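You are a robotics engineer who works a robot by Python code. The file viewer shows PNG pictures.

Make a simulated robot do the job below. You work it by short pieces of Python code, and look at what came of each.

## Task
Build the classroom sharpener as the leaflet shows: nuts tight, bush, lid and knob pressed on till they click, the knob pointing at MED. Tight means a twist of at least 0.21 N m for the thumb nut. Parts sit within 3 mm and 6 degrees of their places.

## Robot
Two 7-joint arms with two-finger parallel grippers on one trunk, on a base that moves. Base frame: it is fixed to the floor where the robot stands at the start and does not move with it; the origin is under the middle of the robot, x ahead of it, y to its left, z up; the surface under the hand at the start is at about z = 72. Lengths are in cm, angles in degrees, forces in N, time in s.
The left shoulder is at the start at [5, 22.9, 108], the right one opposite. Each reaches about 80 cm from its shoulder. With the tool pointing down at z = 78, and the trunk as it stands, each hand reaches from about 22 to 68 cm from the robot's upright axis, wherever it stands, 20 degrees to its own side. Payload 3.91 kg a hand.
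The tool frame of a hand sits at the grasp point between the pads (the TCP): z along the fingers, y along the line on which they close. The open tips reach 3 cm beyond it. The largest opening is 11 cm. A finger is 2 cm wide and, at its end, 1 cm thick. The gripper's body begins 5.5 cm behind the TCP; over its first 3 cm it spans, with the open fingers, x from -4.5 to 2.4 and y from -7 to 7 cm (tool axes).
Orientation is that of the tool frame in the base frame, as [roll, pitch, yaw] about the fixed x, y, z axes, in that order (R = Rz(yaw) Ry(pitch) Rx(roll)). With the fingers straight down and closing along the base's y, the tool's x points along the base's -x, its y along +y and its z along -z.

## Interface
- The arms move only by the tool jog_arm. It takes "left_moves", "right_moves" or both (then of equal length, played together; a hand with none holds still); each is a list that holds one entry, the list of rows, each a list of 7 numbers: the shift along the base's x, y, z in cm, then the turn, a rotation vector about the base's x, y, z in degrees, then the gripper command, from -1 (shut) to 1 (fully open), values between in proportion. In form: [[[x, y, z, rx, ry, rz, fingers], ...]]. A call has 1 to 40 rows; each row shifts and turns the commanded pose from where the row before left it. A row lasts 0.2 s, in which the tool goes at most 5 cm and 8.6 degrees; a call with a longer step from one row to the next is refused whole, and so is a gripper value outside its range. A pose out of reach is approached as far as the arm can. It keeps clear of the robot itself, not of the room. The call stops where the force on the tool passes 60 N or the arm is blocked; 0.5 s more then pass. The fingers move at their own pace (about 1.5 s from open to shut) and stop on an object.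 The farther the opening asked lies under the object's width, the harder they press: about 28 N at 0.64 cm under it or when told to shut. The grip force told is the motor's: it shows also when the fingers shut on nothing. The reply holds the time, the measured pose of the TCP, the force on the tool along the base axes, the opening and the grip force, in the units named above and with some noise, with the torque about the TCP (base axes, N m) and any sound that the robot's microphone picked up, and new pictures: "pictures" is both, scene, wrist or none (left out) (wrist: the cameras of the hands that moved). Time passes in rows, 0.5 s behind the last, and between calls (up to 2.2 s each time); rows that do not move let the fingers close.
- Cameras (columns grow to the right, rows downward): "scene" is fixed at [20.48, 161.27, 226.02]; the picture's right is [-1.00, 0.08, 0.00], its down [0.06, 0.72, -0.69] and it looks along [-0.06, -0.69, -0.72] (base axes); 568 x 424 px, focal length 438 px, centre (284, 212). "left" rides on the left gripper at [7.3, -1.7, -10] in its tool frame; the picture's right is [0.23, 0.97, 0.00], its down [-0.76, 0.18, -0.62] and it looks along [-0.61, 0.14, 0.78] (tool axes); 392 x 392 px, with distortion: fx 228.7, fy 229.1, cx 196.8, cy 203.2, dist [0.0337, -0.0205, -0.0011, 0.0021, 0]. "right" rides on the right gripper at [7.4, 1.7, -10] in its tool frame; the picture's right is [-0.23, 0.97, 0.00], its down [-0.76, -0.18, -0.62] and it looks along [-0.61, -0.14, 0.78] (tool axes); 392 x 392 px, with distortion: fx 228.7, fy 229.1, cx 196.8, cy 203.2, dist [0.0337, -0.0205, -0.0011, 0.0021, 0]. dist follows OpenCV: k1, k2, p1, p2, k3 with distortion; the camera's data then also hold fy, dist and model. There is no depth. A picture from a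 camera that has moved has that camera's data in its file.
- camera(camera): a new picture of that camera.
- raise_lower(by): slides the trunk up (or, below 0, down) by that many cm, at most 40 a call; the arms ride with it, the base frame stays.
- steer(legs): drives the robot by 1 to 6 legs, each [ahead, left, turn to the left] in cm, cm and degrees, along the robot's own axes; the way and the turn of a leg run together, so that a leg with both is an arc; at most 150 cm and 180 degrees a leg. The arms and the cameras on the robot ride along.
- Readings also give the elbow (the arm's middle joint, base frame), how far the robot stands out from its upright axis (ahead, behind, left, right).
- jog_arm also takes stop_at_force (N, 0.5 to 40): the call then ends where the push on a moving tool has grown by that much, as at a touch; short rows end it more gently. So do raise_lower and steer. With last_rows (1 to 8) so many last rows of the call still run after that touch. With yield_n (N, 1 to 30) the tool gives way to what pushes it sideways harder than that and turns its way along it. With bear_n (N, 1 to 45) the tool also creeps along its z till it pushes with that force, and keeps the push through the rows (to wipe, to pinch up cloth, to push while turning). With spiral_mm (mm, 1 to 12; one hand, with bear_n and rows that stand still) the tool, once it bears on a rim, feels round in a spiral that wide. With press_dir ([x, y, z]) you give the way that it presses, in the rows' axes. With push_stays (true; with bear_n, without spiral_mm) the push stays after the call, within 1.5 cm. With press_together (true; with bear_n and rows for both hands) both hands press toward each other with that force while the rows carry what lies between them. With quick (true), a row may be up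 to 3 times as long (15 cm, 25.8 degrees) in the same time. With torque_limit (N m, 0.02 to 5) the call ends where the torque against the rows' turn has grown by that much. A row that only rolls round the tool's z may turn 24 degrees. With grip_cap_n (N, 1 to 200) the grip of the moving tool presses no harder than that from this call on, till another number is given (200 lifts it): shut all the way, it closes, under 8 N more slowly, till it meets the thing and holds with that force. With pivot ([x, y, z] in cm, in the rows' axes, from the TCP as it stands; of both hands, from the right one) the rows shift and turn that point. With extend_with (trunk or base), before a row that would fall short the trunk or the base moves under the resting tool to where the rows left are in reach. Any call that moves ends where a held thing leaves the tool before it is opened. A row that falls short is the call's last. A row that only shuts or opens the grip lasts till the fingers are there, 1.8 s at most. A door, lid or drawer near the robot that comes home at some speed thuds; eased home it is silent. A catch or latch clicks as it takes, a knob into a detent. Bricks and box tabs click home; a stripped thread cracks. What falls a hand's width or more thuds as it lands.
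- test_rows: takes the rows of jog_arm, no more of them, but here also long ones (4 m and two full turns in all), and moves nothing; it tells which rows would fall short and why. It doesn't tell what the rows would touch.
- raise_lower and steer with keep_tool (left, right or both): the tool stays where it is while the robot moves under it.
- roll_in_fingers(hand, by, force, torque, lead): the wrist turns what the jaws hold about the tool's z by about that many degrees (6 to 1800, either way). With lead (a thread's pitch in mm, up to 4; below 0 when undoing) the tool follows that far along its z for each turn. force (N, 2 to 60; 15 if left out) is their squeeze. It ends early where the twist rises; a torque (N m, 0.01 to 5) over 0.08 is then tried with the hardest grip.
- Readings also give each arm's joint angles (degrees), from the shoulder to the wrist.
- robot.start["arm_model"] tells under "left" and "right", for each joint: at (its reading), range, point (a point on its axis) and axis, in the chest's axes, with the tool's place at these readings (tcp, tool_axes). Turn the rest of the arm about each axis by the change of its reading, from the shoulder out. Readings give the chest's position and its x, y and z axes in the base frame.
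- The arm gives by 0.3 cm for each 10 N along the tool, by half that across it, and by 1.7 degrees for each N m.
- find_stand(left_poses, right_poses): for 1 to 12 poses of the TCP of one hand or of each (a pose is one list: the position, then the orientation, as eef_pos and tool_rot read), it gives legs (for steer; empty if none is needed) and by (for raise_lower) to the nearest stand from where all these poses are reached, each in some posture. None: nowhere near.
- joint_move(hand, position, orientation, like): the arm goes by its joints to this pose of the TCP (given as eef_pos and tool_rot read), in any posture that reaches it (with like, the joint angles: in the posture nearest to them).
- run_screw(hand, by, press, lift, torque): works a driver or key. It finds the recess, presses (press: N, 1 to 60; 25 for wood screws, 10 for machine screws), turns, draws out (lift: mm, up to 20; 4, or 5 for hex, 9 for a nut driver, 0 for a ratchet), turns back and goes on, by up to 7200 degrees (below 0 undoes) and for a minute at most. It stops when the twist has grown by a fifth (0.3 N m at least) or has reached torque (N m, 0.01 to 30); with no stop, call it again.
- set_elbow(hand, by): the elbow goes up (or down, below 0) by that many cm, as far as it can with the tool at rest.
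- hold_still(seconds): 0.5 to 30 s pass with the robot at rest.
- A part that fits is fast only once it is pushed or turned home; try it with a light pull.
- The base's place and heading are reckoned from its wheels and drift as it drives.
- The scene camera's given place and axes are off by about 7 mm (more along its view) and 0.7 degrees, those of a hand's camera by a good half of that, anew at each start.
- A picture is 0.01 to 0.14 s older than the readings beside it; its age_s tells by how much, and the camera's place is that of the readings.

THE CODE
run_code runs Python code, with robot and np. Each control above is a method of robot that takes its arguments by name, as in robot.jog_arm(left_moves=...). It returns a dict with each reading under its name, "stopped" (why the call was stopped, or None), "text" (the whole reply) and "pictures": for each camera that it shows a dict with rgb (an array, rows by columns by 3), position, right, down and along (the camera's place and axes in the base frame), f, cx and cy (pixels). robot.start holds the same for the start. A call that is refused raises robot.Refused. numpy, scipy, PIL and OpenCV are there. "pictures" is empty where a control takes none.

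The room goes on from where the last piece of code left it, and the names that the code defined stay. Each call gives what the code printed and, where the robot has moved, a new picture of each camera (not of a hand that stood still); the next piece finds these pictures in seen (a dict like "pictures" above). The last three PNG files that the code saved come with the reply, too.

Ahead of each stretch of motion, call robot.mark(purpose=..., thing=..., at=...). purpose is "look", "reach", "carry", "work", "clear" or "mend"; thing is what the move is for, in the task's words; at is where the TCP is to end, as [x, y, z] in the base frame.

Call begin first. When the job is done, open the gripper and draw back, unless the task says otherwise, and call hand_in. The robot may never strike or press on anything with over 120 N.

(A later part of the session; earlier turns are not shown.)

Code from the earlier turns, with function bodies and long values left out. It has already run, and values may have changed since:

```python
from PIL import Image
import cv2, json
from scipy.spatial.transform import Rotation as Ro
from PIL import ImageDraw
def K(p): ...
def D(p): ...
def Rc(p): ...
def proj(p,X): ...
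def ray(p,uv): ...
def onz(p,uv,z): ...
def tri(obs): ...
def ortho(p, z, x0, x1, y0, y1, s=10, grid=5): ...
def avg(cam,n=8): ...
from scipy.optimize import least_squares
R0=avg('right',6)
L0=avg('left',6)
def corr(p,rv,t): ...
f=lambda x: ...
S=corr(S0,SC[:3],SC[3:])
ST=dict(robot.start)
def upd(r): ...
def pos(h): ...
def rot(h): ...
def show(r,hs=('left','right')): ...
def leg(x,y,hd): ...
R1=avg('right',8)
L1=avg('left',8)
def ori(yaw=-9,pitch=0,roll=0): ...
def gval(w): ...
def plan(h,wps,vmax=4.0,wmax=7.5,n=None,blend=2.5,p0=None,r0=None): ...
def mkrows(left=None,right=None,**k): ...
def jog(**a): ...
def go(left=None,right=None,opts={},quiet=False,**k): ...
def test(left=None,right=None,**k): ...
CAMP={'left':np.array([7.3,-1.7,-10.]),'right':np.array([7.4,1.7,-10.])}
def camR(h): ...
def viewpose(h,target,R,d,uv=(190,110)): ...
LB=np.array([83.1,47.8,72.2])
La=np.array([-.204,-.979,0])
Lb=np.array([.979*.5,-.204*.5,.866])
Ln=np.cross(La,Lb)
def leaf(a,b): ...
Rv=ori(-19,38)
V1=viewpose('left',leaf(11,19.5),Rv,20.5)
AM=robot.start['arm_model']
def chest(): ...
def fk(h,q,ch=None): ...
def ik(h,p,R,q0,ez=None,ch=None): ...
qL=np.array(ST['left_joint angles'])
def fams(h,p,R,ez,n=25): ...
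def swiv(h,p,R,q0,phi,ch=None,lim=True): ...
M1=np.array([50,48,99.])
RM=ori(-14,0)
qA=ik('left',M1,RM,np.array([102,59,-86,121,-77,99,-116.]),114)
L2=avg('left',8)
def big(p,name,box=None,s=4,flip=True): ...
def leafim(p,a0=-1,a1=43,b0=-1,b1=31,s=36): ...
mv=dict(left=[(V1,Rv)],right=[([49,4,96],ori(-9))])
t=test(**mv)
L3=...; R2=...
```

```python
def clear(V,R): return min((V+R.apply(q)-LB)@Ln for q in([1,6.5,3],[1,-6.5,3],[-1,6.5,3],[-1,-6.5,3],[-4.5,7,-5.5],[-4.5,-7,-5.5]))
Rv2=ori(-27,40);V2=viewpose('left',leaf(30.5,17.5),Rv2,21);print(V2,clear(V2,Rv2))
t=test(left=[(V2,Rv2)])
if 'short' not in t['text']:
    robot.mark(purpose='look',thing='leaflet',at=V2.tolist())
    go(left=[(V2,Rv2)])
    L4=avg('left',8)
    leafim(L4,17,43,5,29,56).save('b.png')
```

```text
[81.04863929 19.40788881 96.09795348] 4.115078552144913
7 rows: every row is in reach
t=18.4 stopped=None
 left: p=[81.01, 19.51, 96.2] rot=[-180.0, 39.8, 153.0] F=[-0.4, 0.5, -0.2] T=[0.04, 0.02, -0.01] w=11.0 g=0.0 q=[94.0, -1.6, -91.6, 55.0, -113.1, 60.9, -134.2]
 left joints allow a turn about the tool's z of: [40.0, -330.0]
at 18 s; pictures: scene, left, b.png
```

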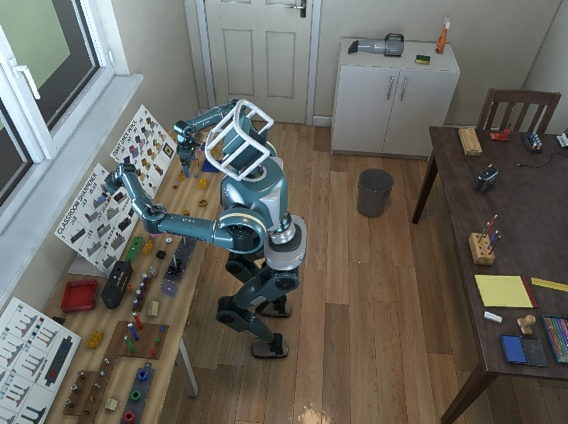

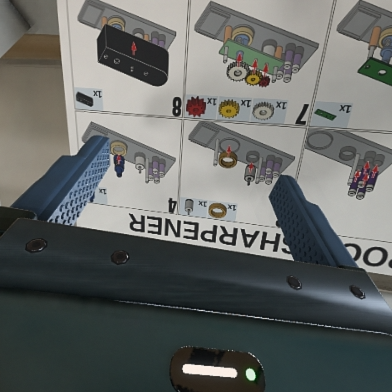

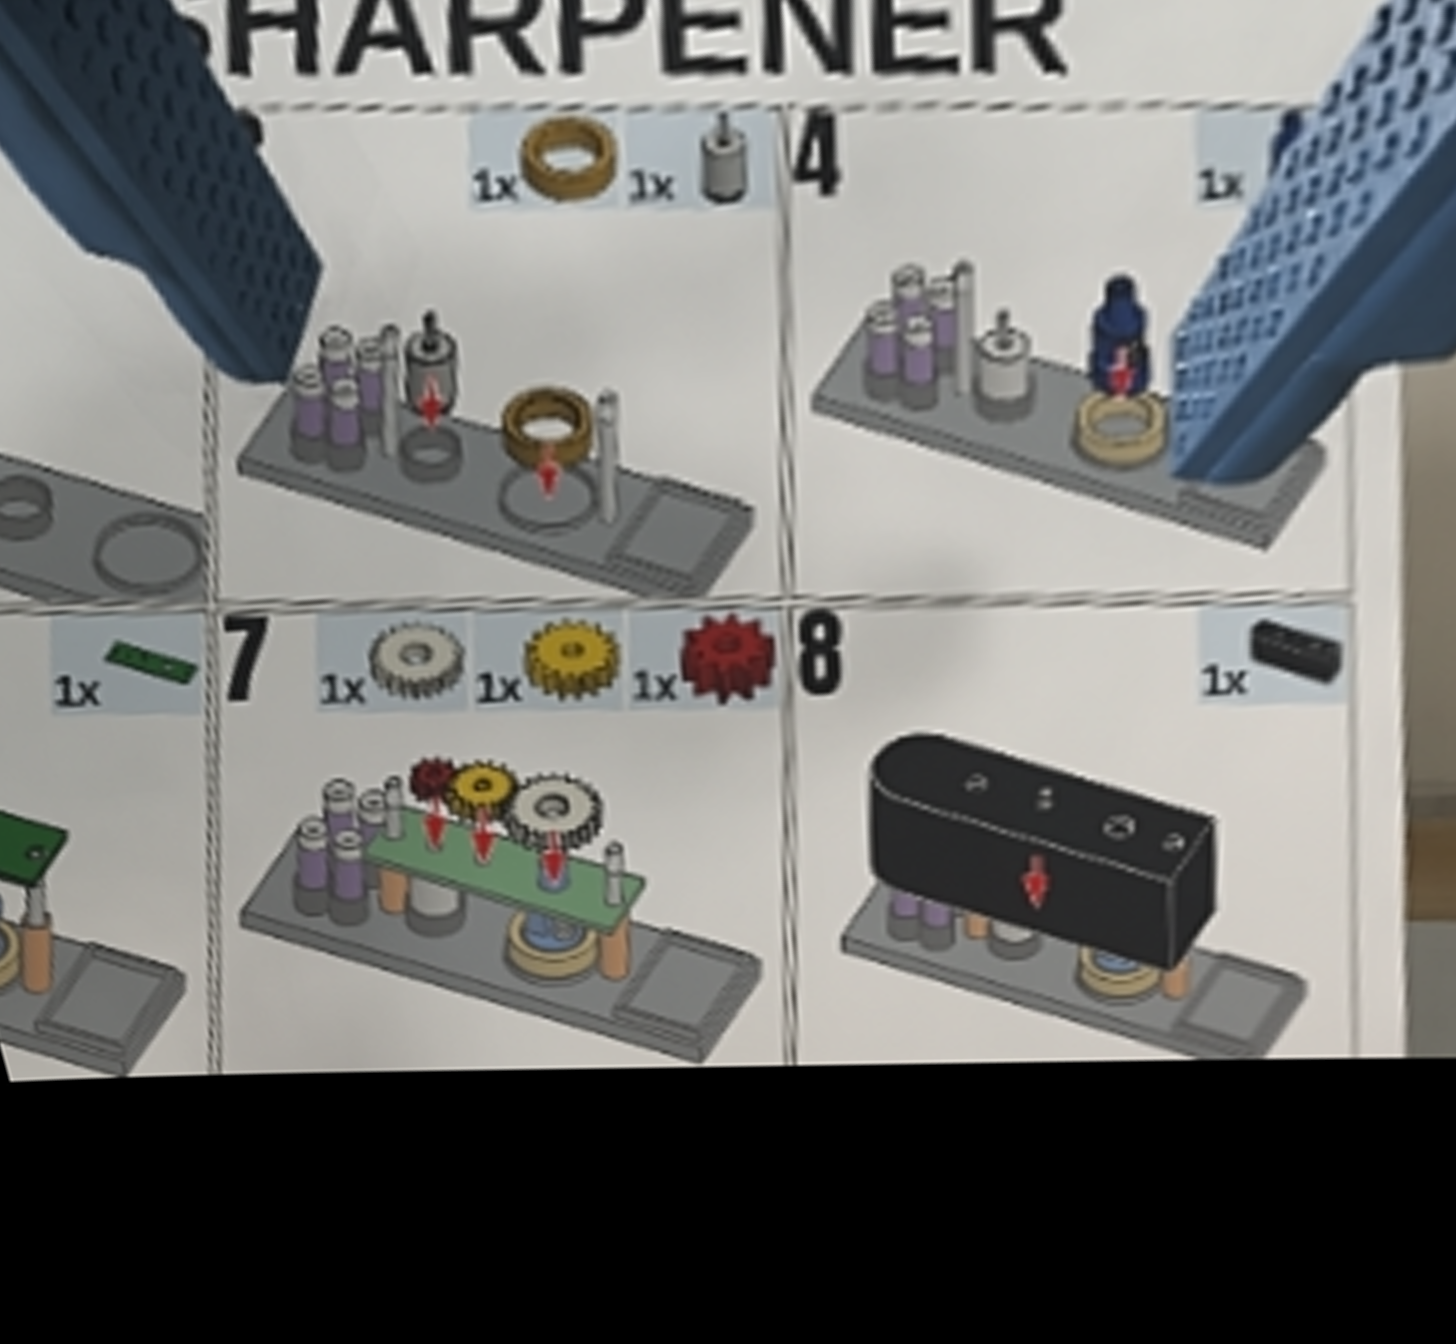

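```python
Rv3=ori(-23,34);V3=viewpose('left',leaf(24.5,6),Rv3,19.5,uv=(190,90));print(V3,clear(V3,Rv3))
t=test(left=[(V3,Rv3)])
if 'short' not in t['text'] and clear(V3,Rv3)>2.5:
    robot.mark(purpose='look',thing='leaflet',at=V3.tolist())
    go(left=[(V3,Rv3)])
    L5=avg('left',8)
    leafim(L5,2,24,-1,13,70).save('a.png');leafim(L5,20,43,-1,13,70).save('b.png')
```

```text
[79.33756187 25.28802835 86.7284946 ] 2.2879994002083137
5 rows: every row is in reach
at 18 s; pictures: scene
```

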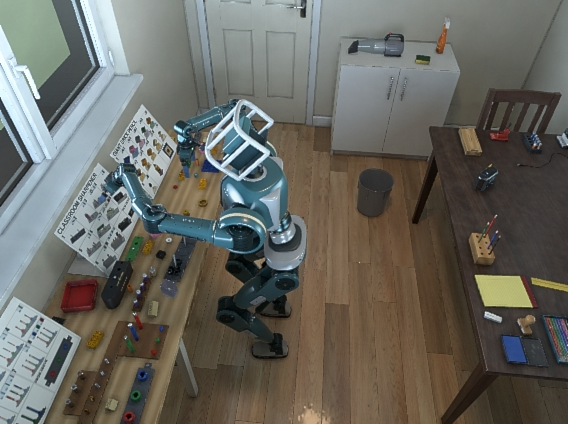

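```python
Rv3=ori(-21,38);V3=viewpose('left',leaf(24.5,6),Rv3,20.3,uv=(190,90));print(V3,clear(V3,Rv3))
t=test(left=[(V3,Rv3)])
if 'short' not in t['text'] and clear(V3,Rv3)>2.5:
    robot.mark(purpose='look',thing='leaflet',at=V3.tolist())
    go(left=[(V3,Rv3)])
    L5=avg('left',8)
    leafim(L5,2,24,-1,13,70).save('a.png');leafim(L5,20,43,-1,13,70).save('b.png')
```

```text
[78.08488804 25.66113559 87.05369509] 3.7385030619182675
5 rows: every row is in reach
t=20.0 stopped=None
 left: p=[78.18, 25.51, 87.01] rot=[-179.8, 38.3, 159.2] F=[-0.5, 0.5, 0.3] T=[0.01, 0.02, -0.01] w=11.0 g=0.1 q=[87.9, 9.9, -98.5, 74.7, -124.3, 60.4, -114.9]
 left joints allow a turn about the tool's z of: [60.0, -310.0]
at 20 s; pictures: scene, left, a.png, b.png
```

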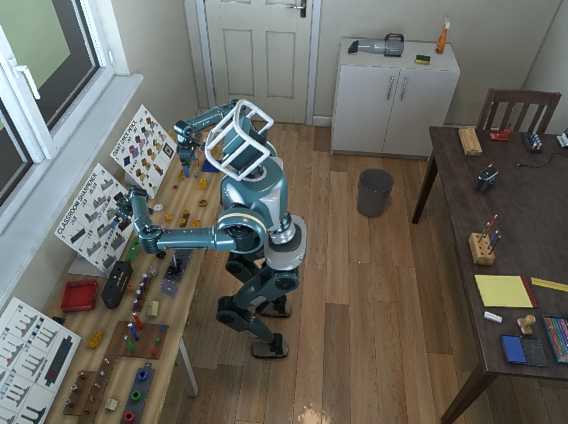

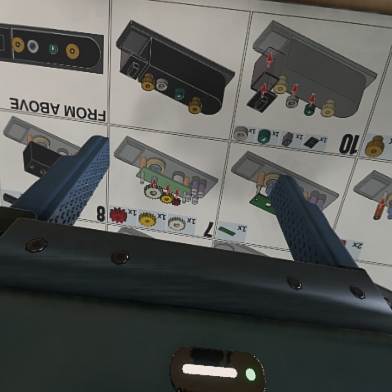

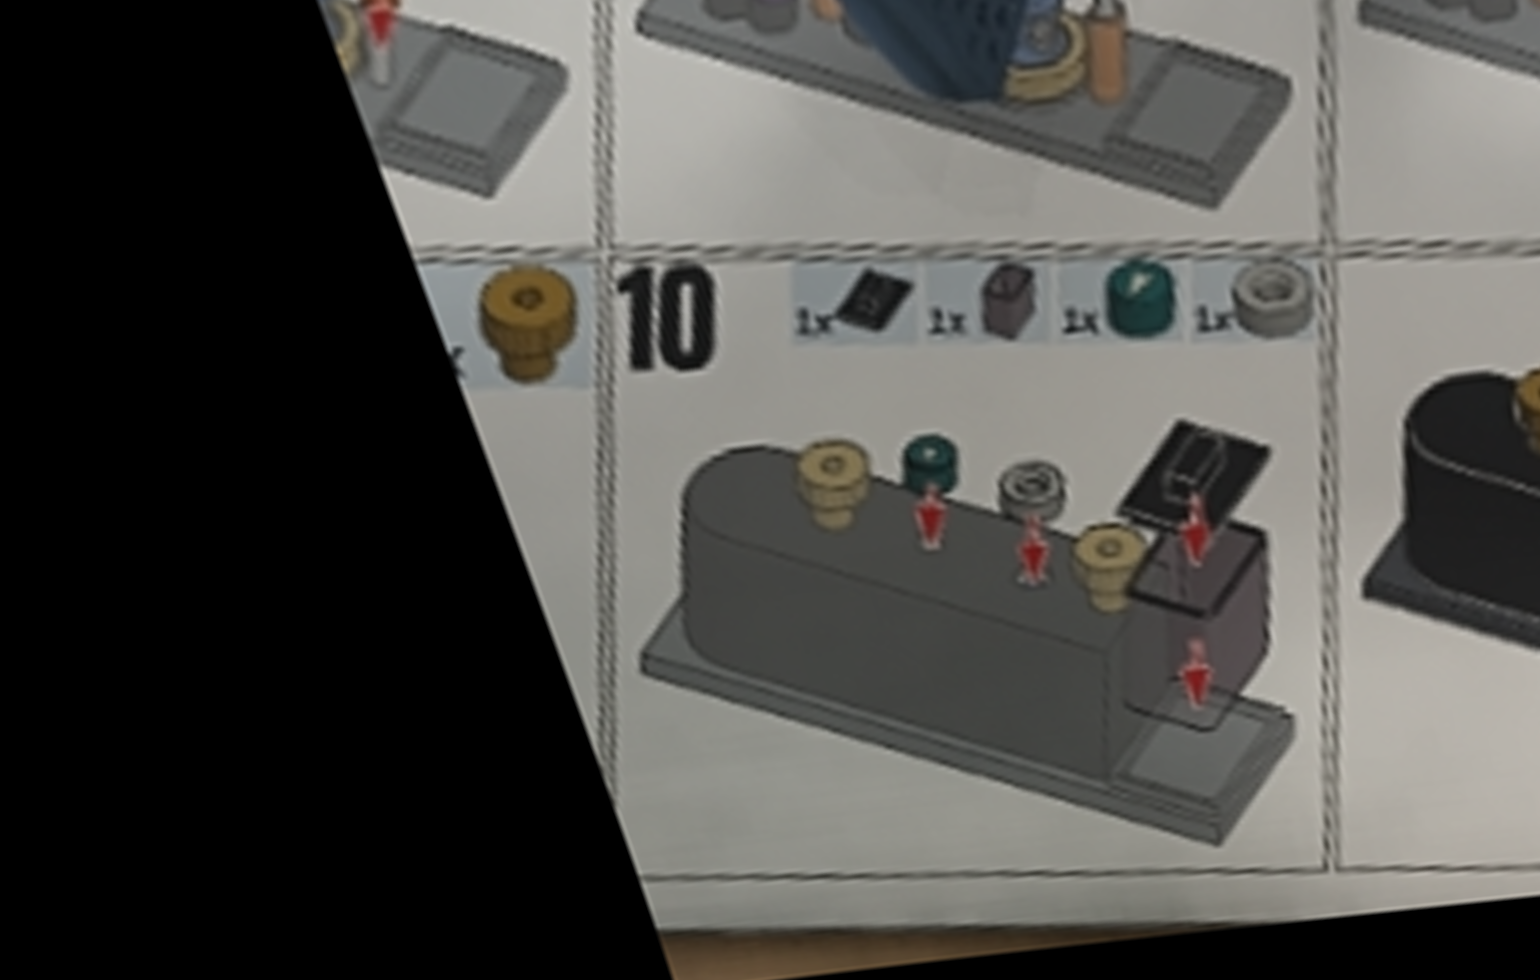

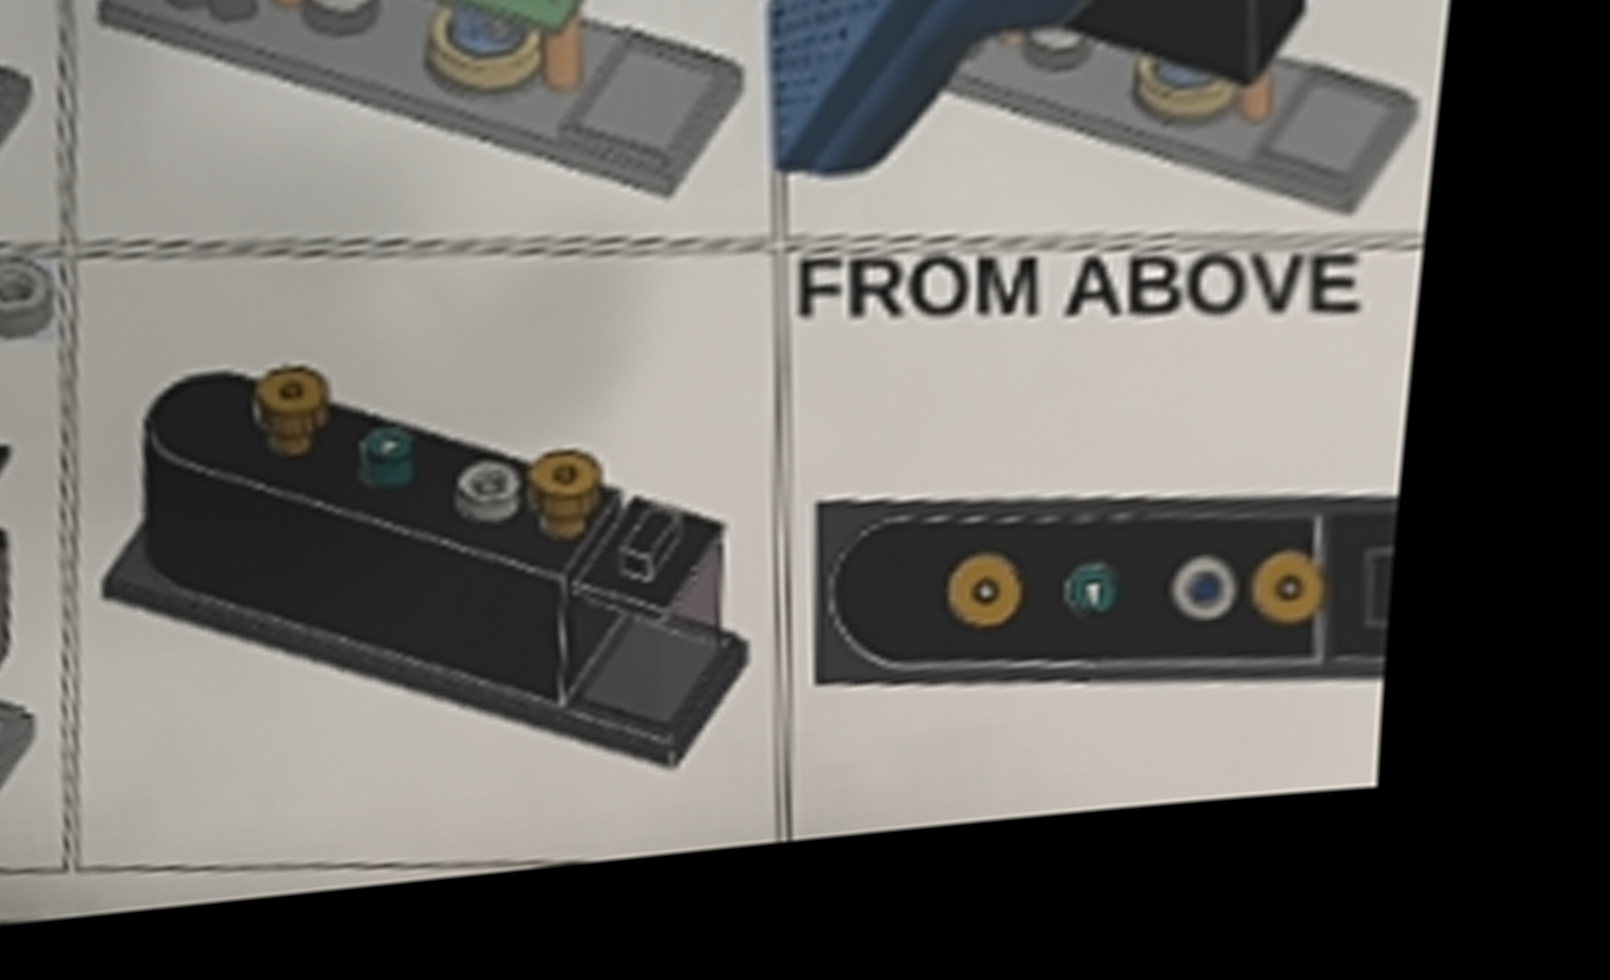

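```python
def zoom(p,c,hw=20,hh=None,s=None,gain=1,gam=1,circ=[],pts=[],lines=[],ticks=True,W=700):
    hh=hh or hw;s=s or W/(2*hw)
    u0,v0=c[0]-hw,c[1]-hh
    U,V=np.meshgrid(u0+np.arange(int(2*hw*s))/s,v0+np.arange(int(2*hh*s))/s)
    src=p['f32'] if 'f32' in p else p['rgb'].astype(np.float32)
    a=cv2.remap(src,U.astype(np.float32),V.astype(np.float32),cv2.INTER_CUBIC)
    a=np.clip((np.clip(a,0,255)/255*gain),0,1)**gam*255
    im=Image.fromarray(a.astype(np.uint8));d=ImageDraw.Draw(im,'RGBA')
    T=lambda uv:[((u-u0)*s,(v-v0)*s) for u,v in np.reshape(uv,(-1,2))]
    if ticks:
        st=5 if hw<=30 else 10 if hw<=80 else 20
        for u in np.arange(np.ceil(u0/st)*st,u0+2*hw,st):
            d.line([((u-u0)*s,0),((u-u0)*s,8)],fill=(255,255,0));d.text(((u-u0)*s+2,8),f'{u:g}',fill=(255,255,0))
            for v in np.arange(np.ceil(v0/st)*st,v0+2*hh,st): d.point([((u-u0)*s+i,(v-v0)*s+j) for i in(0,1) for j in(0,1)],fill=(255,255,0,200))
        for v in np.arange(np.ceil(v0/st)*st,v0+2*hh,st):
            d.line([(0,(v-v0)*s),(8,(v-v0)*s)],fill=(255,255,0));d.text((10,(v-v0)*s-4),f'{v:g}',fill=(255,255,0))
    for ci in circ:
        t=np.linspace(0,2*np.pi,49)[:-1];X=np.array(ci[0])+ci[1]*np.c_[np.cos(t),np.sin(t),0*t]
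        for x,y in T(proj(p,X)): d.ellipse([x-1,y-1,x+1,y+1],fill=ci[2] if len(ci)>2 else (0,255,0))
    for X in pts:
        x,y=T(proj(p,X))[0];d.line([(x-6,y),(x+6,y)],fill=(255,0,0));d.line([(x,y-6),(x,y+6)],fill=(255,0,0))
    for ln in lines:
        ln=np.array(ln,float);X=np.concatenate([np.linspace(ln[i],ln[i+1],8) for i in range(len(ln)-1)]);d.line(T(proj(p,X)),fill=(0,255,255,200))
    return im
def tile(ims,name,cols=2):
    w=max(i.width for i in ims);h=max(i.height for i in ims);rows=-(-len(ims)//cols)
    o=Image.new('RGB',(w*min(cols,len(ims)),h*rows))
    for k,i in enumerate(ims): o.paste(i,((k%cols)*w,(k//cols)*h))
    o.save(name)
def toolcam(h,p=None):
    q=dict(p or robot.start['pictures'][h]);R=camR(h);q['position']=CAMP[h].copy();q['right'],q['down'],q['along']=R;return q
ims=[]
for h,p in(('left',L0),('right',R2)):
    q=toolcam(h,p)
    for sy in(-5.5,5.5):
        ims.append(zoom(q,proj(q,[0,sy,2]),30,lines=[[[1,sy,-3],[1,sy,3],[-1,sy,3],[-1,sy,-3]]],gam=.8))
tile(ims,'a.png')
tile([zoom(S,(62,315),25,gam=.7)],'b.png')
print(onz(S,(60,320),72.5))
```

```text
[97.38815133 68.37065818 72.5       ]
at 20 s; pictures: a.png, b.png
```

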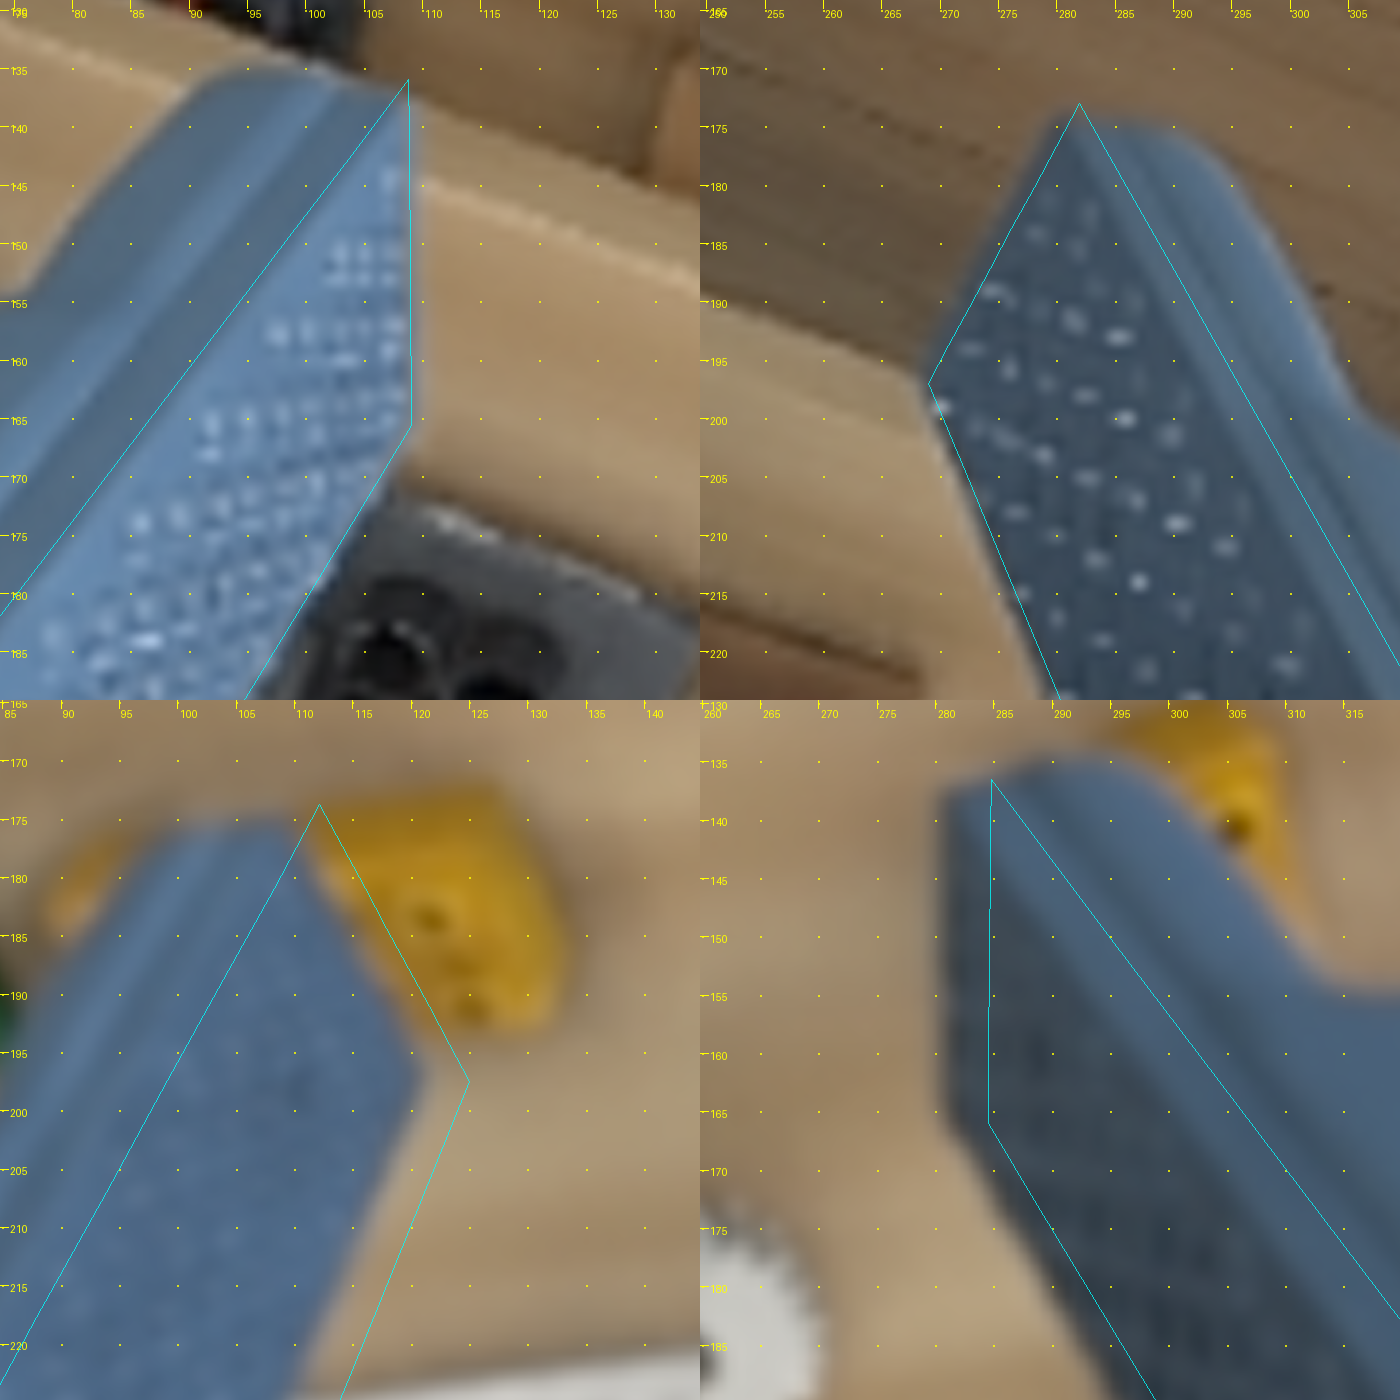

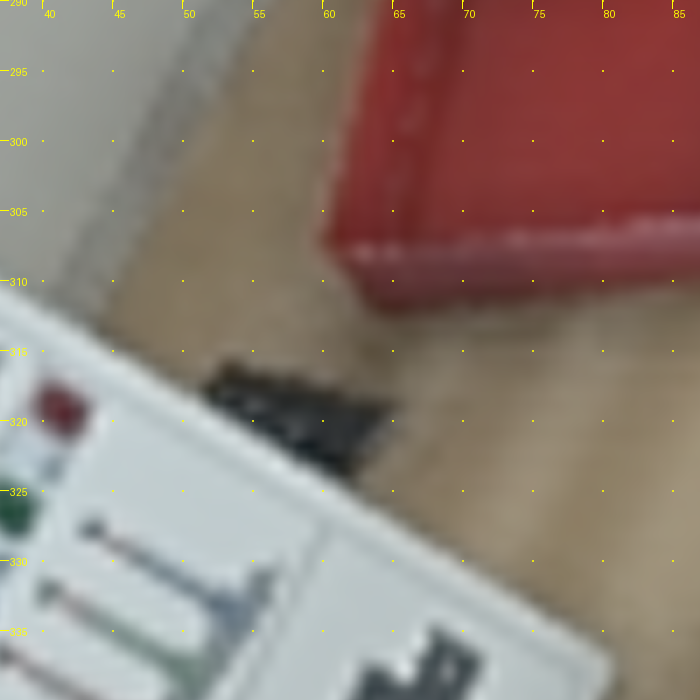

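```python
def avg(cam,n=8):
    ps=[robot.camera(camera=cam)['pictures'][cam] for _ in range(n)]
    q=dict(ps[-1]);q['f32']=np.mean([x['rgb'].astype(np.float32) for x in ps],0);q['rgb']=np.clip(q['f32']+.5,0,255).astype(np.uint8)
    for k in('position','right','down','along'): q[k]=np.mean([x[k] for x in ps],0)
    q['cam']=cam
    if cam!='scene': q['w']=ST[cam+'_gripper_width']
    return q
for p in(L0,L1,L2,L3,L4,L5):p['cam']='left'
for p in(R0,R1,R2):p['cam']='right'
W=np.array([53.5,47,87.]);RW=ori(-14,0)
mv=dict(left=[([66,36,90],ori(-18,18)),(W,RW)])
t=test(**mv)
if 'short' not in t['text']:
    robot.mark(purpose='reach',thing='first cell',at=W.tolist())
    go(**mv)
    L6=avg('left',10);big(L6,'a.png',(0,0,392,260))
    print([robot.camera(camera='left')['pictures']['left']['position'] for _ in range(4)])
```

```text
11 rows: every row is in reach
t=22.6 stopped=None
 left: p=[53.36, 46.98, 87.04] rot=[180.0, -0.2, 165.6] F=[0.1, 0.7, 0.4] T=[-0.05, 0.03, 0.03] w=11.0 g=0.2 q=[92.6, 47.4, -96.6, 128.7, -91.4, 85.3, -104.0]
 left joints allow a turn about the tool's z of: [60.0, -270.0]
[array([45.83, 47.17, 97.1 ]), array([45.83, 47.17, 97.1 ]), array([45.83, 47.17, 97.1 ]), array([45.83, 47.17, 97.1 ])]
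at 23 s; pictures: scene, left, a.png
```

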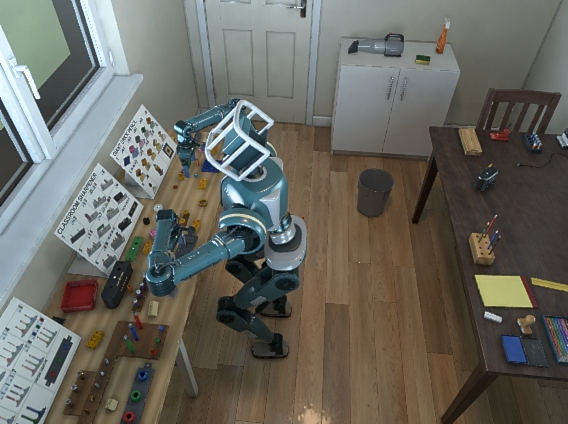

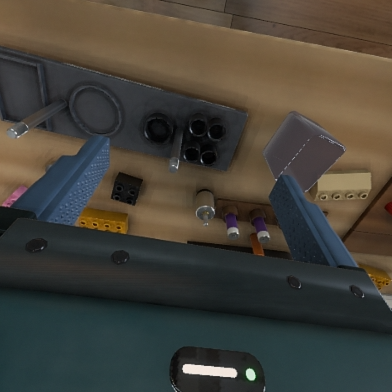

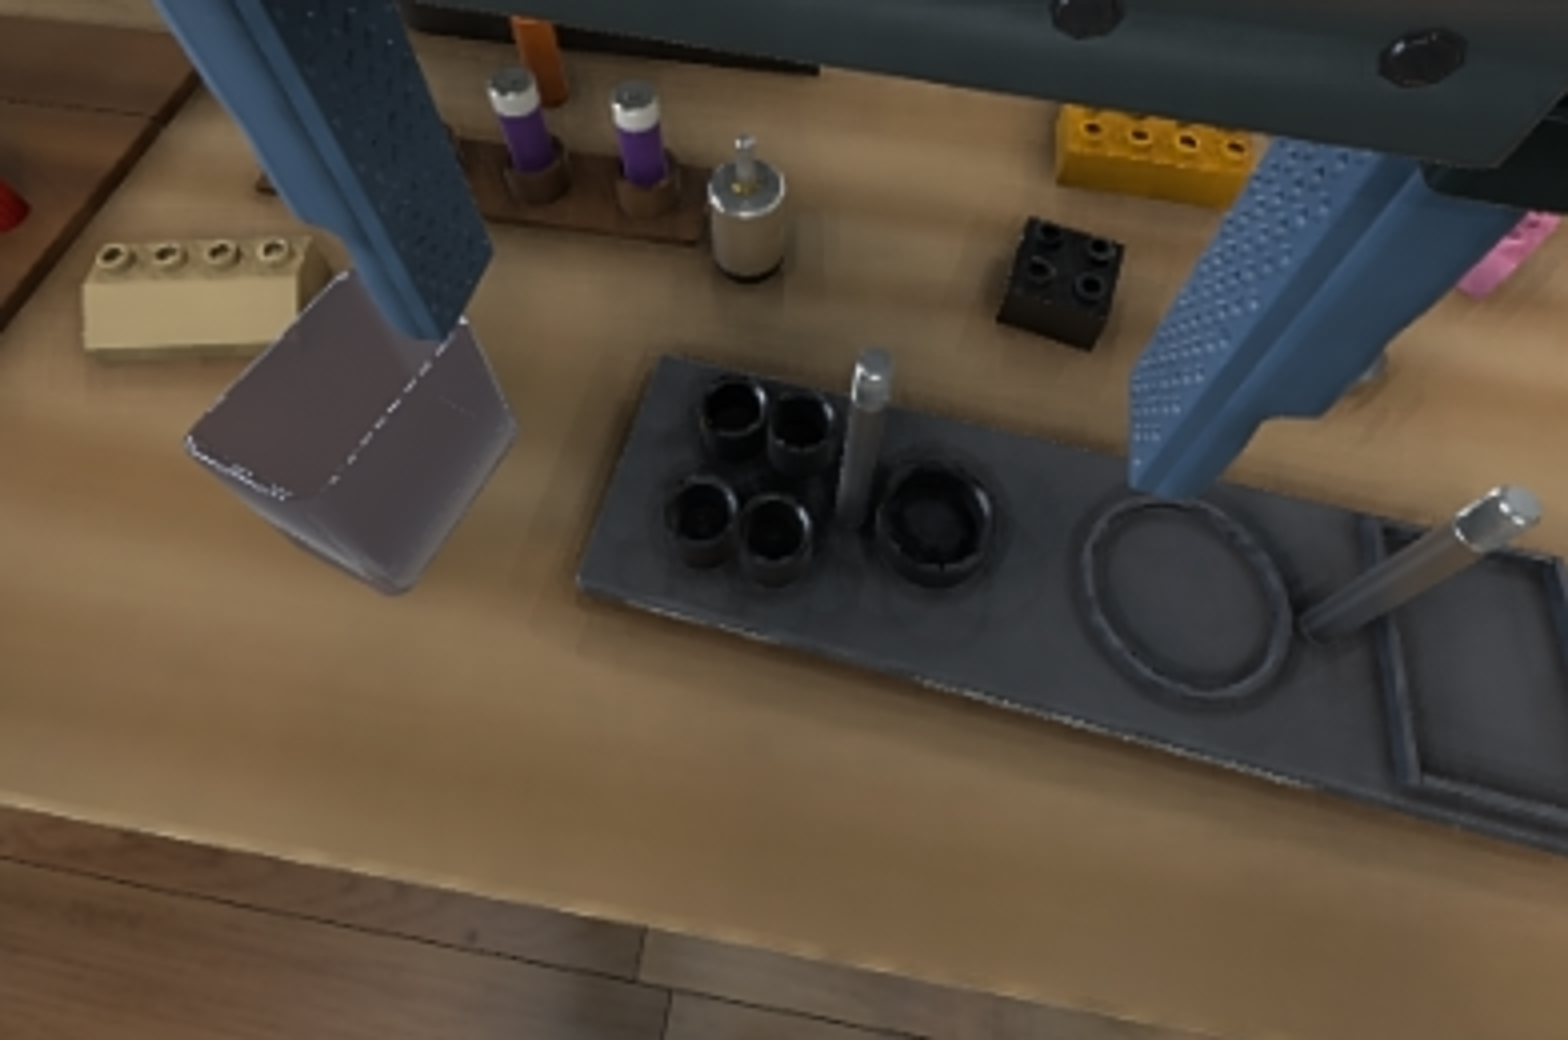

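```python
for i in range(4):
    r=upd(robot.hold_still(seconds=.5));a,b,c=fk('left',r['left_joint angles'])
    print(r['left_eef_pos'],r['left_tool_rot'],a.round(2),Ro.from_matrix(b).as_euler('xyz',degrees=True).round(2),robot.camera(camera='left')['pictures']['left']['position'],r['left_contact_force'],r['chest position'])
tile([zoom(L6,(187,140),45,gain=2.2,gam=.8),zoom(L2,(184,128),32,gain=2.2,gam=.8),zoom(L6,(235,215),45,gain=1.2),zoom(L2,(226,193),40,gain=1.2)],'a.png')
```

```text
[53.35, 46.95, 87.04] [180.0, -0.2, 165.6] [53.42 47.04 87.11] [-179.99   -0.27  165.58] [45.82 47.13 97.09] [0.2, 0.9, 0.0] [17.62, 37.53, 107.86]
[53.36, 46.94, 87.04] [180.0, -0.2, 165.6] [53.42 47.04 87.11] [-179.99   -0.27  165.58] [45.83 47.12 97.1 ] [0.6, -0.4, 0.1] [17.62, 37.53, 107.86]
[53.35, 46.94, 87.04] [180.0, -0.2, 165.6] [53.42 47.04 87.11] [-179.99   -0.27  165.58] [45.83 47.12 97.1 ] [-0.4, 0.3, -0.1] [17.62, 37.53, 107.86]
[53.35, 46.94, 87.04] [180.0, -0.2, 165.6] [53.42 47.04 87.11] [-179.99   -0.27  165.58] [45.83 47.12 97.1 ] [0.2, 0.1, 0.0] [17.62, 37.53, 107.86]
at 25 s; pictures: scene, a.png
```

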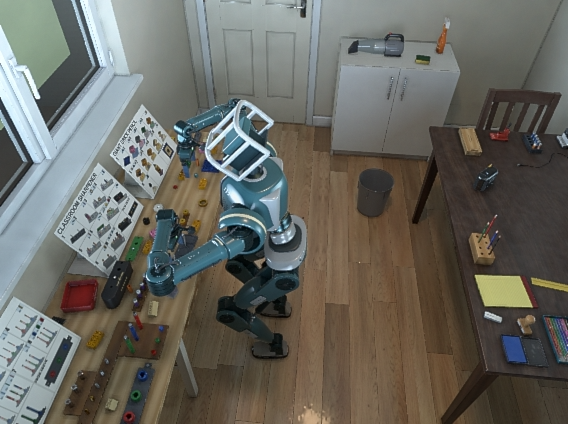

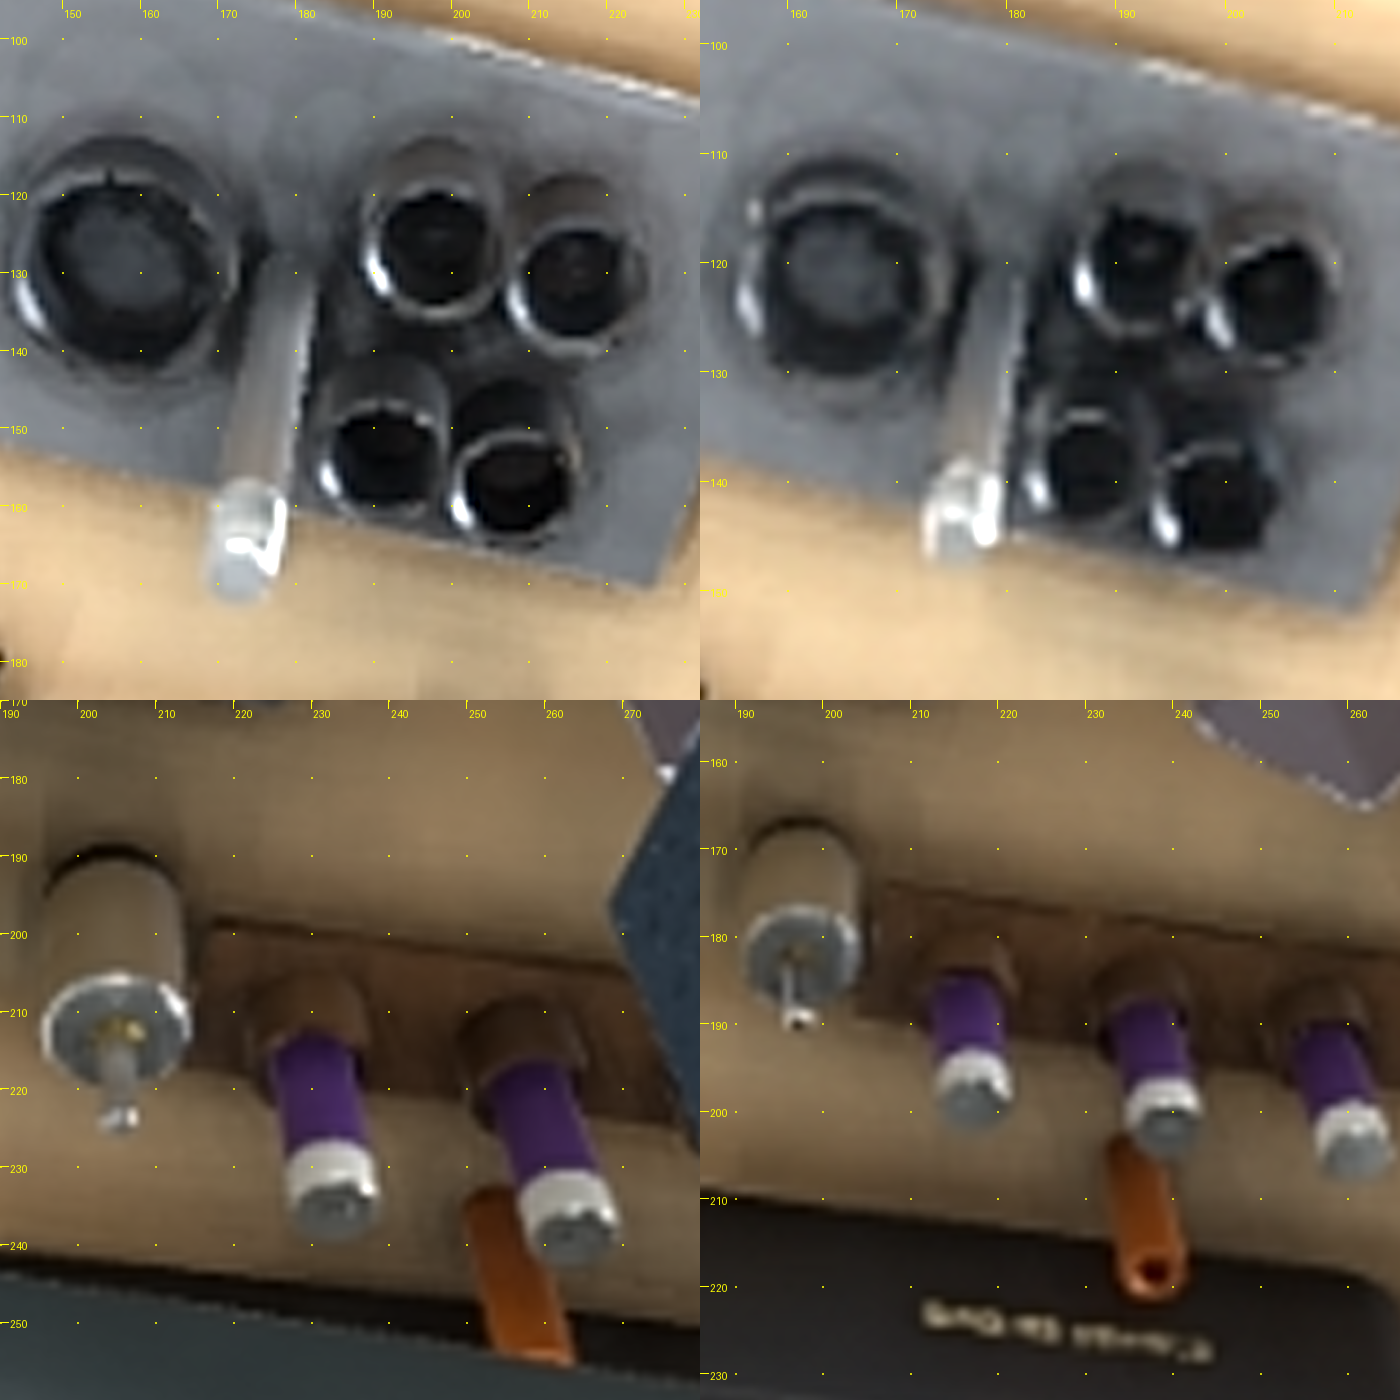

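```python
HE={'left':np.zeros(6),'right':np.zeros(6)}   # rotvec, shift in camera axes
def cal(p,he=None):
    he=HE[p['cam']] if he is None else he
    q=dict(p);R=Rc(p);Rn=Ro.from_rotvec(he[:3]).as_matrix()@R
    q['position']=p['position']+he[3:]@R;q['right'],q['down'],q['along']=Rn;return q
def gmask(p):
    m=np.ones((392,392),np.uint8)
    poly=np.array([[0,195],[40,165],[60,145],[90,128],[116,132],[116,172],[92,218],[285,245],[262,197],[276,168],[298,170],[392,250],[392,392],[0,392]])
    if p['cam']=='right': poly=poly*[-1,1]+[391,0]
    cv2.fillPoly(m,[poly.astype(np.int32)],0);m[:3]=0;m[:,:3]=0;m[:,-3:]=0;return m
def planeim(p,O,A,B,na,nb,s):
    a,b=np.meshgrid(np.arange(int(na*s))/s,np.arange(int(nb*s))/s);X=O+a[...,None]*A+b[...,None]*B
    uv=proj(p,X).astype(np.float32);g=cv2.cvtColor(p['rgb'],cv2.COLOR_RGB2GRAY).astype(np.float32)
    return cv2.remap(g,uv[...,0],uv[...,1],cv2.INTER_CUBIC),cv2.remap(gmask(p),uv[...,0],uv[...,1],cv2.INTER_NEAREST)
def pmatch(p,q,O,A,B,na,nb,s=20,hw=20,sr=14,thr=.85,N=120):
    a,ma=planeim(p,O,A,B,na,nb,s);b,mb=planeim(q,O,A,B,na,nb,s)
    a=cv2.GaussianBlur(a,(0,0),1.5);b=cv2.GaussianBlur(b,(0,0),1.5)
    m=cv2.erode(ma&mb,np.ones((2*hw+9,2*hw+9),np.uint8));e=hw+sr+1;m[:e]=0;m[-e:]=0;m[:,:e]=0;m[:,-e:]=0
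    cs=cv2.goodFeaturesToTrack(a,N,.03,hw,mask=m,blockSize=11);out=[]
    if cs is None: return out
    for x,y in cs.reshape(-1,2).astype(int):
        c=cv2.matchTemplate(b[y-hw-sr:y+hw+sr+1,x-hw-sr:x+hw+sr+1],a[y-hw:y+hw+1,x-hw:x+hw+1],cv2.TM_CCOEFF_NORMED)
        j,i=np.unravel_index(c.argmax(),c.shape)
        if c[j,i]<thr or min(i,j)==0 or max(i,j)==2*sr: continue
        dx=.5*(c[j,i-1]-c[j,i+1])/(c[j,i-1]-2*c[j,i]+c[j,i+1]);dy=.5*(c[j-1,i]-c[j+1,i])/(c[j-1,i]-2*c[j,i]+c[j+1,i])
        out.append([(p,proj(p,O+x/s*A+y/s*B)),(q,proj(q,O+(x+i-sr+dx)/s*A+(y+j-sr+dy)/s*B))])
    return out
TR=[]
for a,b in((L3,L4),(L4,L5),(L3,L5)):
    m=pmatch(a,b,LB,La,Lb,42,30);print(len(m));TR+=m
FC={'left':[([1,-5.5,3],(109.5,137.3)),([-1,-5.5,3],(109.8,166.3)),([1,5.5,3],(280,174.3)),([-1,5.5,3],(267.8,197))],
    'right':[([1,-5.5,3],(109.3,174.8)),([-1,-5.5,3],(121.2,197.3)),([1,5.5,3],(280.3,137.5)),([-1,5.5,3],(280.2,165.5))]}
def tc(h):
    q=toolcam(h);q['cam']=h
    p=robot.start['pictures'][h];Rt=Ro.from_euler('xyz',robot.start[h+'_tool_rot'],degrees=True)
    q['position']=Rt.inv().apply(p['position']-np.array(robot.start[h+'_eef_pos']));return q
print(tc('left')['position'],tc('right')['position'])
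def epi(tr,he):
    (p,u),(q,v)=tr;p=cal(p,he);q=cal(q,he);d=ray(p,u);e=ray(q,v);X,_=tri([(p,u),(q,v)])
    return X
def resid_pairs(TR,he):
    groups={}
    for (p,u),(q,v) in TR: groups.setdefault((id(p),id(q)),[p,q,[],[]]);g=groups[(id(p),id(q))];g[2].append(u);g[3].append(v)
    out=[];XX=[]
    for p,q,u,v in groups.values():
        p=cal(p,he);q=cal(q,he);d=ray(p,np.array(u));e=ray(q,np.array(v));n=np.cross(d,e);nn=np.linalg.norm(n,axis=1);b=q['position']-p['position']
        t=np.einsum('ij,ij->i',np.cross(b,e),n)/nn**2;X=p['position']+d*t[:,None]
        out.append((n@b)/nn/t*229/1.41);XX.append(X)
    return np.concatenate(out),np.concatenate(XX)
e,X=resid_pairs(TR,np.zeros(6));print(e.mean(),e.std(),((X-LB)@Ln).std())
def fitHE(x):
    he=x[:6];e,X=resid_pairs(TR,he);pl=((X-LB)@Ln-x[6]-x[7]*((X-LB)@La)-x[8]*((X-LB)@Lb))
    q=cal(tc('left'),he);fc=np.concatenate([(proj(q,P)-uv)/.8 for P,uv in FC['left']])
    return np.r_[e/.6,pl/.1,fc,he[:3]/.006,he[3:]/.25]
s=least_squares(fitHE,np.zeros(9),loss='soft_l1');print(np.degrees(s.x[:3]).round(2),s.x[3:].round(3))
e,X=resid_pairs(TR,s.x[:6]);print(e.mean(),e.std(),s.fun[-14:].round(1))
print(np.sqrt(np.diag(np.linalg.inv(s.jac.T@s.jac))).round(4))
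```

```text
13
23
3
[ 7.3420877  -1.80548159 -9.96885572] [  7.45   1.72 -10.01]
0.0030977600108717286 0.19951563630900535 0.10182614979799258
[0.5  0.15 0.04] [ 0.168 -0.089 -0.16   0.773 -0.018  0.013]
0.016124559414165098 0.1537193324814534 [-0.3  0.1 -0.3  0.1  0.8 -0.7  0.1  0.3  1.5  0.4  0.1  0.7 -0.4 -0.6]
[0.0047 0.0035 0.0012 0.0648 0.0751 0.0742 0.2723 0.0061 0.0089]
at 25 s; pictures: none, as the robot has not moved
```

```python
def avg(cam,n=8):
    ps=[robot.camera(camera=cam)['pictures'][cam] for _ in range(n)]
    q=dict(ps[-1]);q['f32']=np.mean([x['rgb'].astype(np.float32) for x in ps],0);q['rgb']=np.clip(q['f32']+.5,0,255).astype(np.uint8)
    q['cam']=cam
    if cam!='scene': q['w']=ST[cam+'_gripper_width'];q['tp']=pos(cam);q['tR']=rot(cam)
    return q
L6b=avg('left',10);R2b=avg('right',4)
E=lambda *a:Ro.from_euler('xyz',a,degrees=True)
known=[(L1,[57.49,93.55,104.33],E(179.9,.1,170.7)),(L2,[49.94,47.92,99.02],E(-179.8,.1,166.1)),(L3,[86.32,37.51,97.6],E(179.8,37.9,161)),(L4,[81.01,19.51,96.2],E(-180,39.8,153)),(L5,[78.18,25.51,87.01],E(-179.8,38.3,159.2)),(L6,[53.36,46.98,87.04],E(180,-.2,165.6)),(L6b,L6b['tp'],L6b['tR']),
(R0,[48.4,-7.06,105.38],E(180,0,-180)),(R1,[64.18,22.76,105.43],E(179.9,0,170.8)),(R2,[48.94,3.91,95.87],E(180,0,170.8)),(R2b,R2b['tp'],R2b['tR'])]
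MO={}
for h in('left','right'):
    a=[];b=[]
    for p,tp,tR in known:
        if p['cam']!=h: continue
        p['tp']=np.array(tp);p['tR']=tR
        a.append(tR.inv().apply(p['position']-tp));b.append(Ro.from_matrix(Rc(p)@tR.as_matrix()).as_quat());print(h,a[-1].round(2),Ro.from_quat(b[-1]).as_euler('xyz',degrees=True).round(2))
    MO[h]=(np.mean(a,0),Ro.from_quat(b).mean().as_matrix())
```

```text
left [ 7.47 -1.9  -9.91] [ 10.34  37.38 -73.22]
left [ 7.46 -1.76 -9.92] [ 10.41  37.45 -73.38]
left [  7.48  -1.79 -10.02] [ 10.23  37.34 -73.24]
left [  7.4   -1.66 -10.01] [ 10.17  37.36 -73.31]
left [ 7.44 -1.71 -9.99] [ 10.14  37.35 -73.47]
left [  7.38  -1.69 -10.03] [ 10.26  37.3  -73.44]
left [  7.36  -1.7  -10.03] [ 10.27  37.3  -73.45]
right [  7.45   1.72 -10.01] [ -10.23   37.31 -106.65]
right [  7.44   1.62 -10.07] [ -10.21   37.33 -106.61]
right [ 7.3   1.84 -9.86] [ -10.26   37.35 -106.6 ]
right [ 7.3   1.85 -9.86] [ -10.29   37.37 -106.64]
at 25 s; pictures: none, as the robot has not moved
```

```python
MO={'left':(np.array([7.39,-1.72,-10.0]),E(10.25,37.33,-73.38).as_matrix()),'right':(np.array([7.39,1.72,-10.0]),E(-10.25,37.33,-106.62).as_matrix())}
def tc(h,p=None):
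    q=dict(p or robot.start['pictures'][h]);q['cam']=h;q['position']=MO[h][0].copy();q['right'],q['down'],q['along']=MO[h][1];return q
def tcp_of(p):
    h=p['cam'];Rt=Rc(p).T@MO[h][1];return p['position']-Rt@MO[h][0],Ro.from_matrix(Rt)
for p,tp,tR in known: print(p['cam'],(tcp_of(p)[0]-tp).round(2),np.degrees((tcp_of(p)[1]*tR.inv()).as_rotvec()).round(2))
MAN={'s1':[(L6,(198,127.2)),(L2,(191.8,120.6))],'s2':[(L6,(216,131.4)),(L2,(204.4,123.5))],'s3':[(L6,(191.3,153.8)),(L2,(187.3,138.8))],'s4':[(L6,(208.1,157.2)),(L2,(199.2,141.5))],
'cup':[(L6,(158.2,130.7)),(L2,(164.7,122.3))],'post1':[(L6,(172.7,168.3)),(L2,(175.3,144.8))],'corner':[(L6,(226,170.3)),(L2,(212,152.2))],
'motor':[(L6,(205,212.4)),(L2,(197.5,182.2))],'shaft':[(L6,(205.3,223.8)),(L2,(197.3,189.4))],'c1':[(L6,(232.8,235.4)),(L2,(217.3,198.7))],'c2':[(L6,(263.7,238.4)),(L2,(239.2,202))]}
s=least_squares(fitHE,np.zeros(9),loss='soft_l1');print(np.degrees(s.x[:3]).round(2),s.x[3:].round(3),s.fun[-14:].round(1));HE['left']=s.x[:6]
for k,o in MAN.items():
    X,e=tri([(cal(p),np.array(u)) for p,u in o]);print(k,X.round(2),e,tri([(p,np.array(u)) for p,u in o])[0].round(2))
```

```text
left [-0.1  -0.15 -0.08] [-0.02 -0.07  0.12]
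left [-0.05 -0.   -0.06] [ 0.12 -0.15 -0.02]
left [-0.1  -0.04 -0.03] [-0.16  0.02  0.02]
left [0.01 0.04 0.  ] [-0.12  0.02 -0.04]
left [-0.03  0.   -0.04] [ 0.   -0.   -0.09]
left [0.02 0.03 0.03] [ 0.06  0.02 -0.05]
left [0.03 0.02 0.03] [ 0.07  0.02 -0.05]
right [-0.06  0.    0.01] [ 0.04  0.01 -0.03]
right [-0.07 -0.08  0.07] [ 0.04 -0.01  0.01]
right [ 0.11  0.1  -0.14] [-0.02 -0.02  0.02]
right [ 0.12  0.1  -0.13] [-0.04 -0.03 -0.01]
[0.48 0.18 0.04] [ 0.111 -0.128 -0.131  0.74  -0.018  0.012] [-0.4  0.1 -0.3  0.1  0.8 -0.7  0.   0.3  1.4  0.5  0.1  0.4 -0.5 -0.5]
s1 [54.04 47.12 74.9 ] [array([-0.5,  0.8]), array([ 0.3, -0.5])] [53.68 47.12 75.63]
s2 [54.8  48.98 74.1 ] [array([-0.3,  0.6]), array([ 0.2, -0.4])] [54.66 48.96 74.19]
s3 [57.44 46.28 73.63] [array([-0.6,  0.2]), array([ 0.4, -0.1])] [56.72 46.34 74.91]
s4 [57.87 48.18 73.72] [array([-0.4,  0.3]), array([ 0.3, -0.2])] [57.4  48.16 74.43]
cup [56.1  42.3  69.97] [array([-0.2, -0.2]), array([0.1, 0.1])] [55.13 42.7  72.24]
post1 [55.45 44.95 80.15] [array([-0.3, -0.1]), array([0.2, 0. ])] [54.91 45.05 81.06]
corner [60.26 50.41 72.7 ] [array([-0.6,  0.5]), array([ 0.4, -0.4])] [59.92 50.36 73.03]
motor [64.89 47.81 75.09] [array([-0.2,  0.1]), array([ 0.2, -0. ])] [64.43 47.8  75.42]
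shaft [65.14 47.78 76.92] [array([-0.3,  0.1]), array([ 0.2, -0.1])] [64.73 47.78 77.16]
c1 [67.08 51.27 77.08] [array([-0.2,  0.1]), array([ 0.1, -0. ])] [66.75 51.22 77.19]
c2 [68.04 55.3  76.82] [array([-0.5,  0.3]), array([ 0.4, -0.2])] [67.78 55.24 76.84]
at 25 s; pictures: none, as the robot has not moved
```

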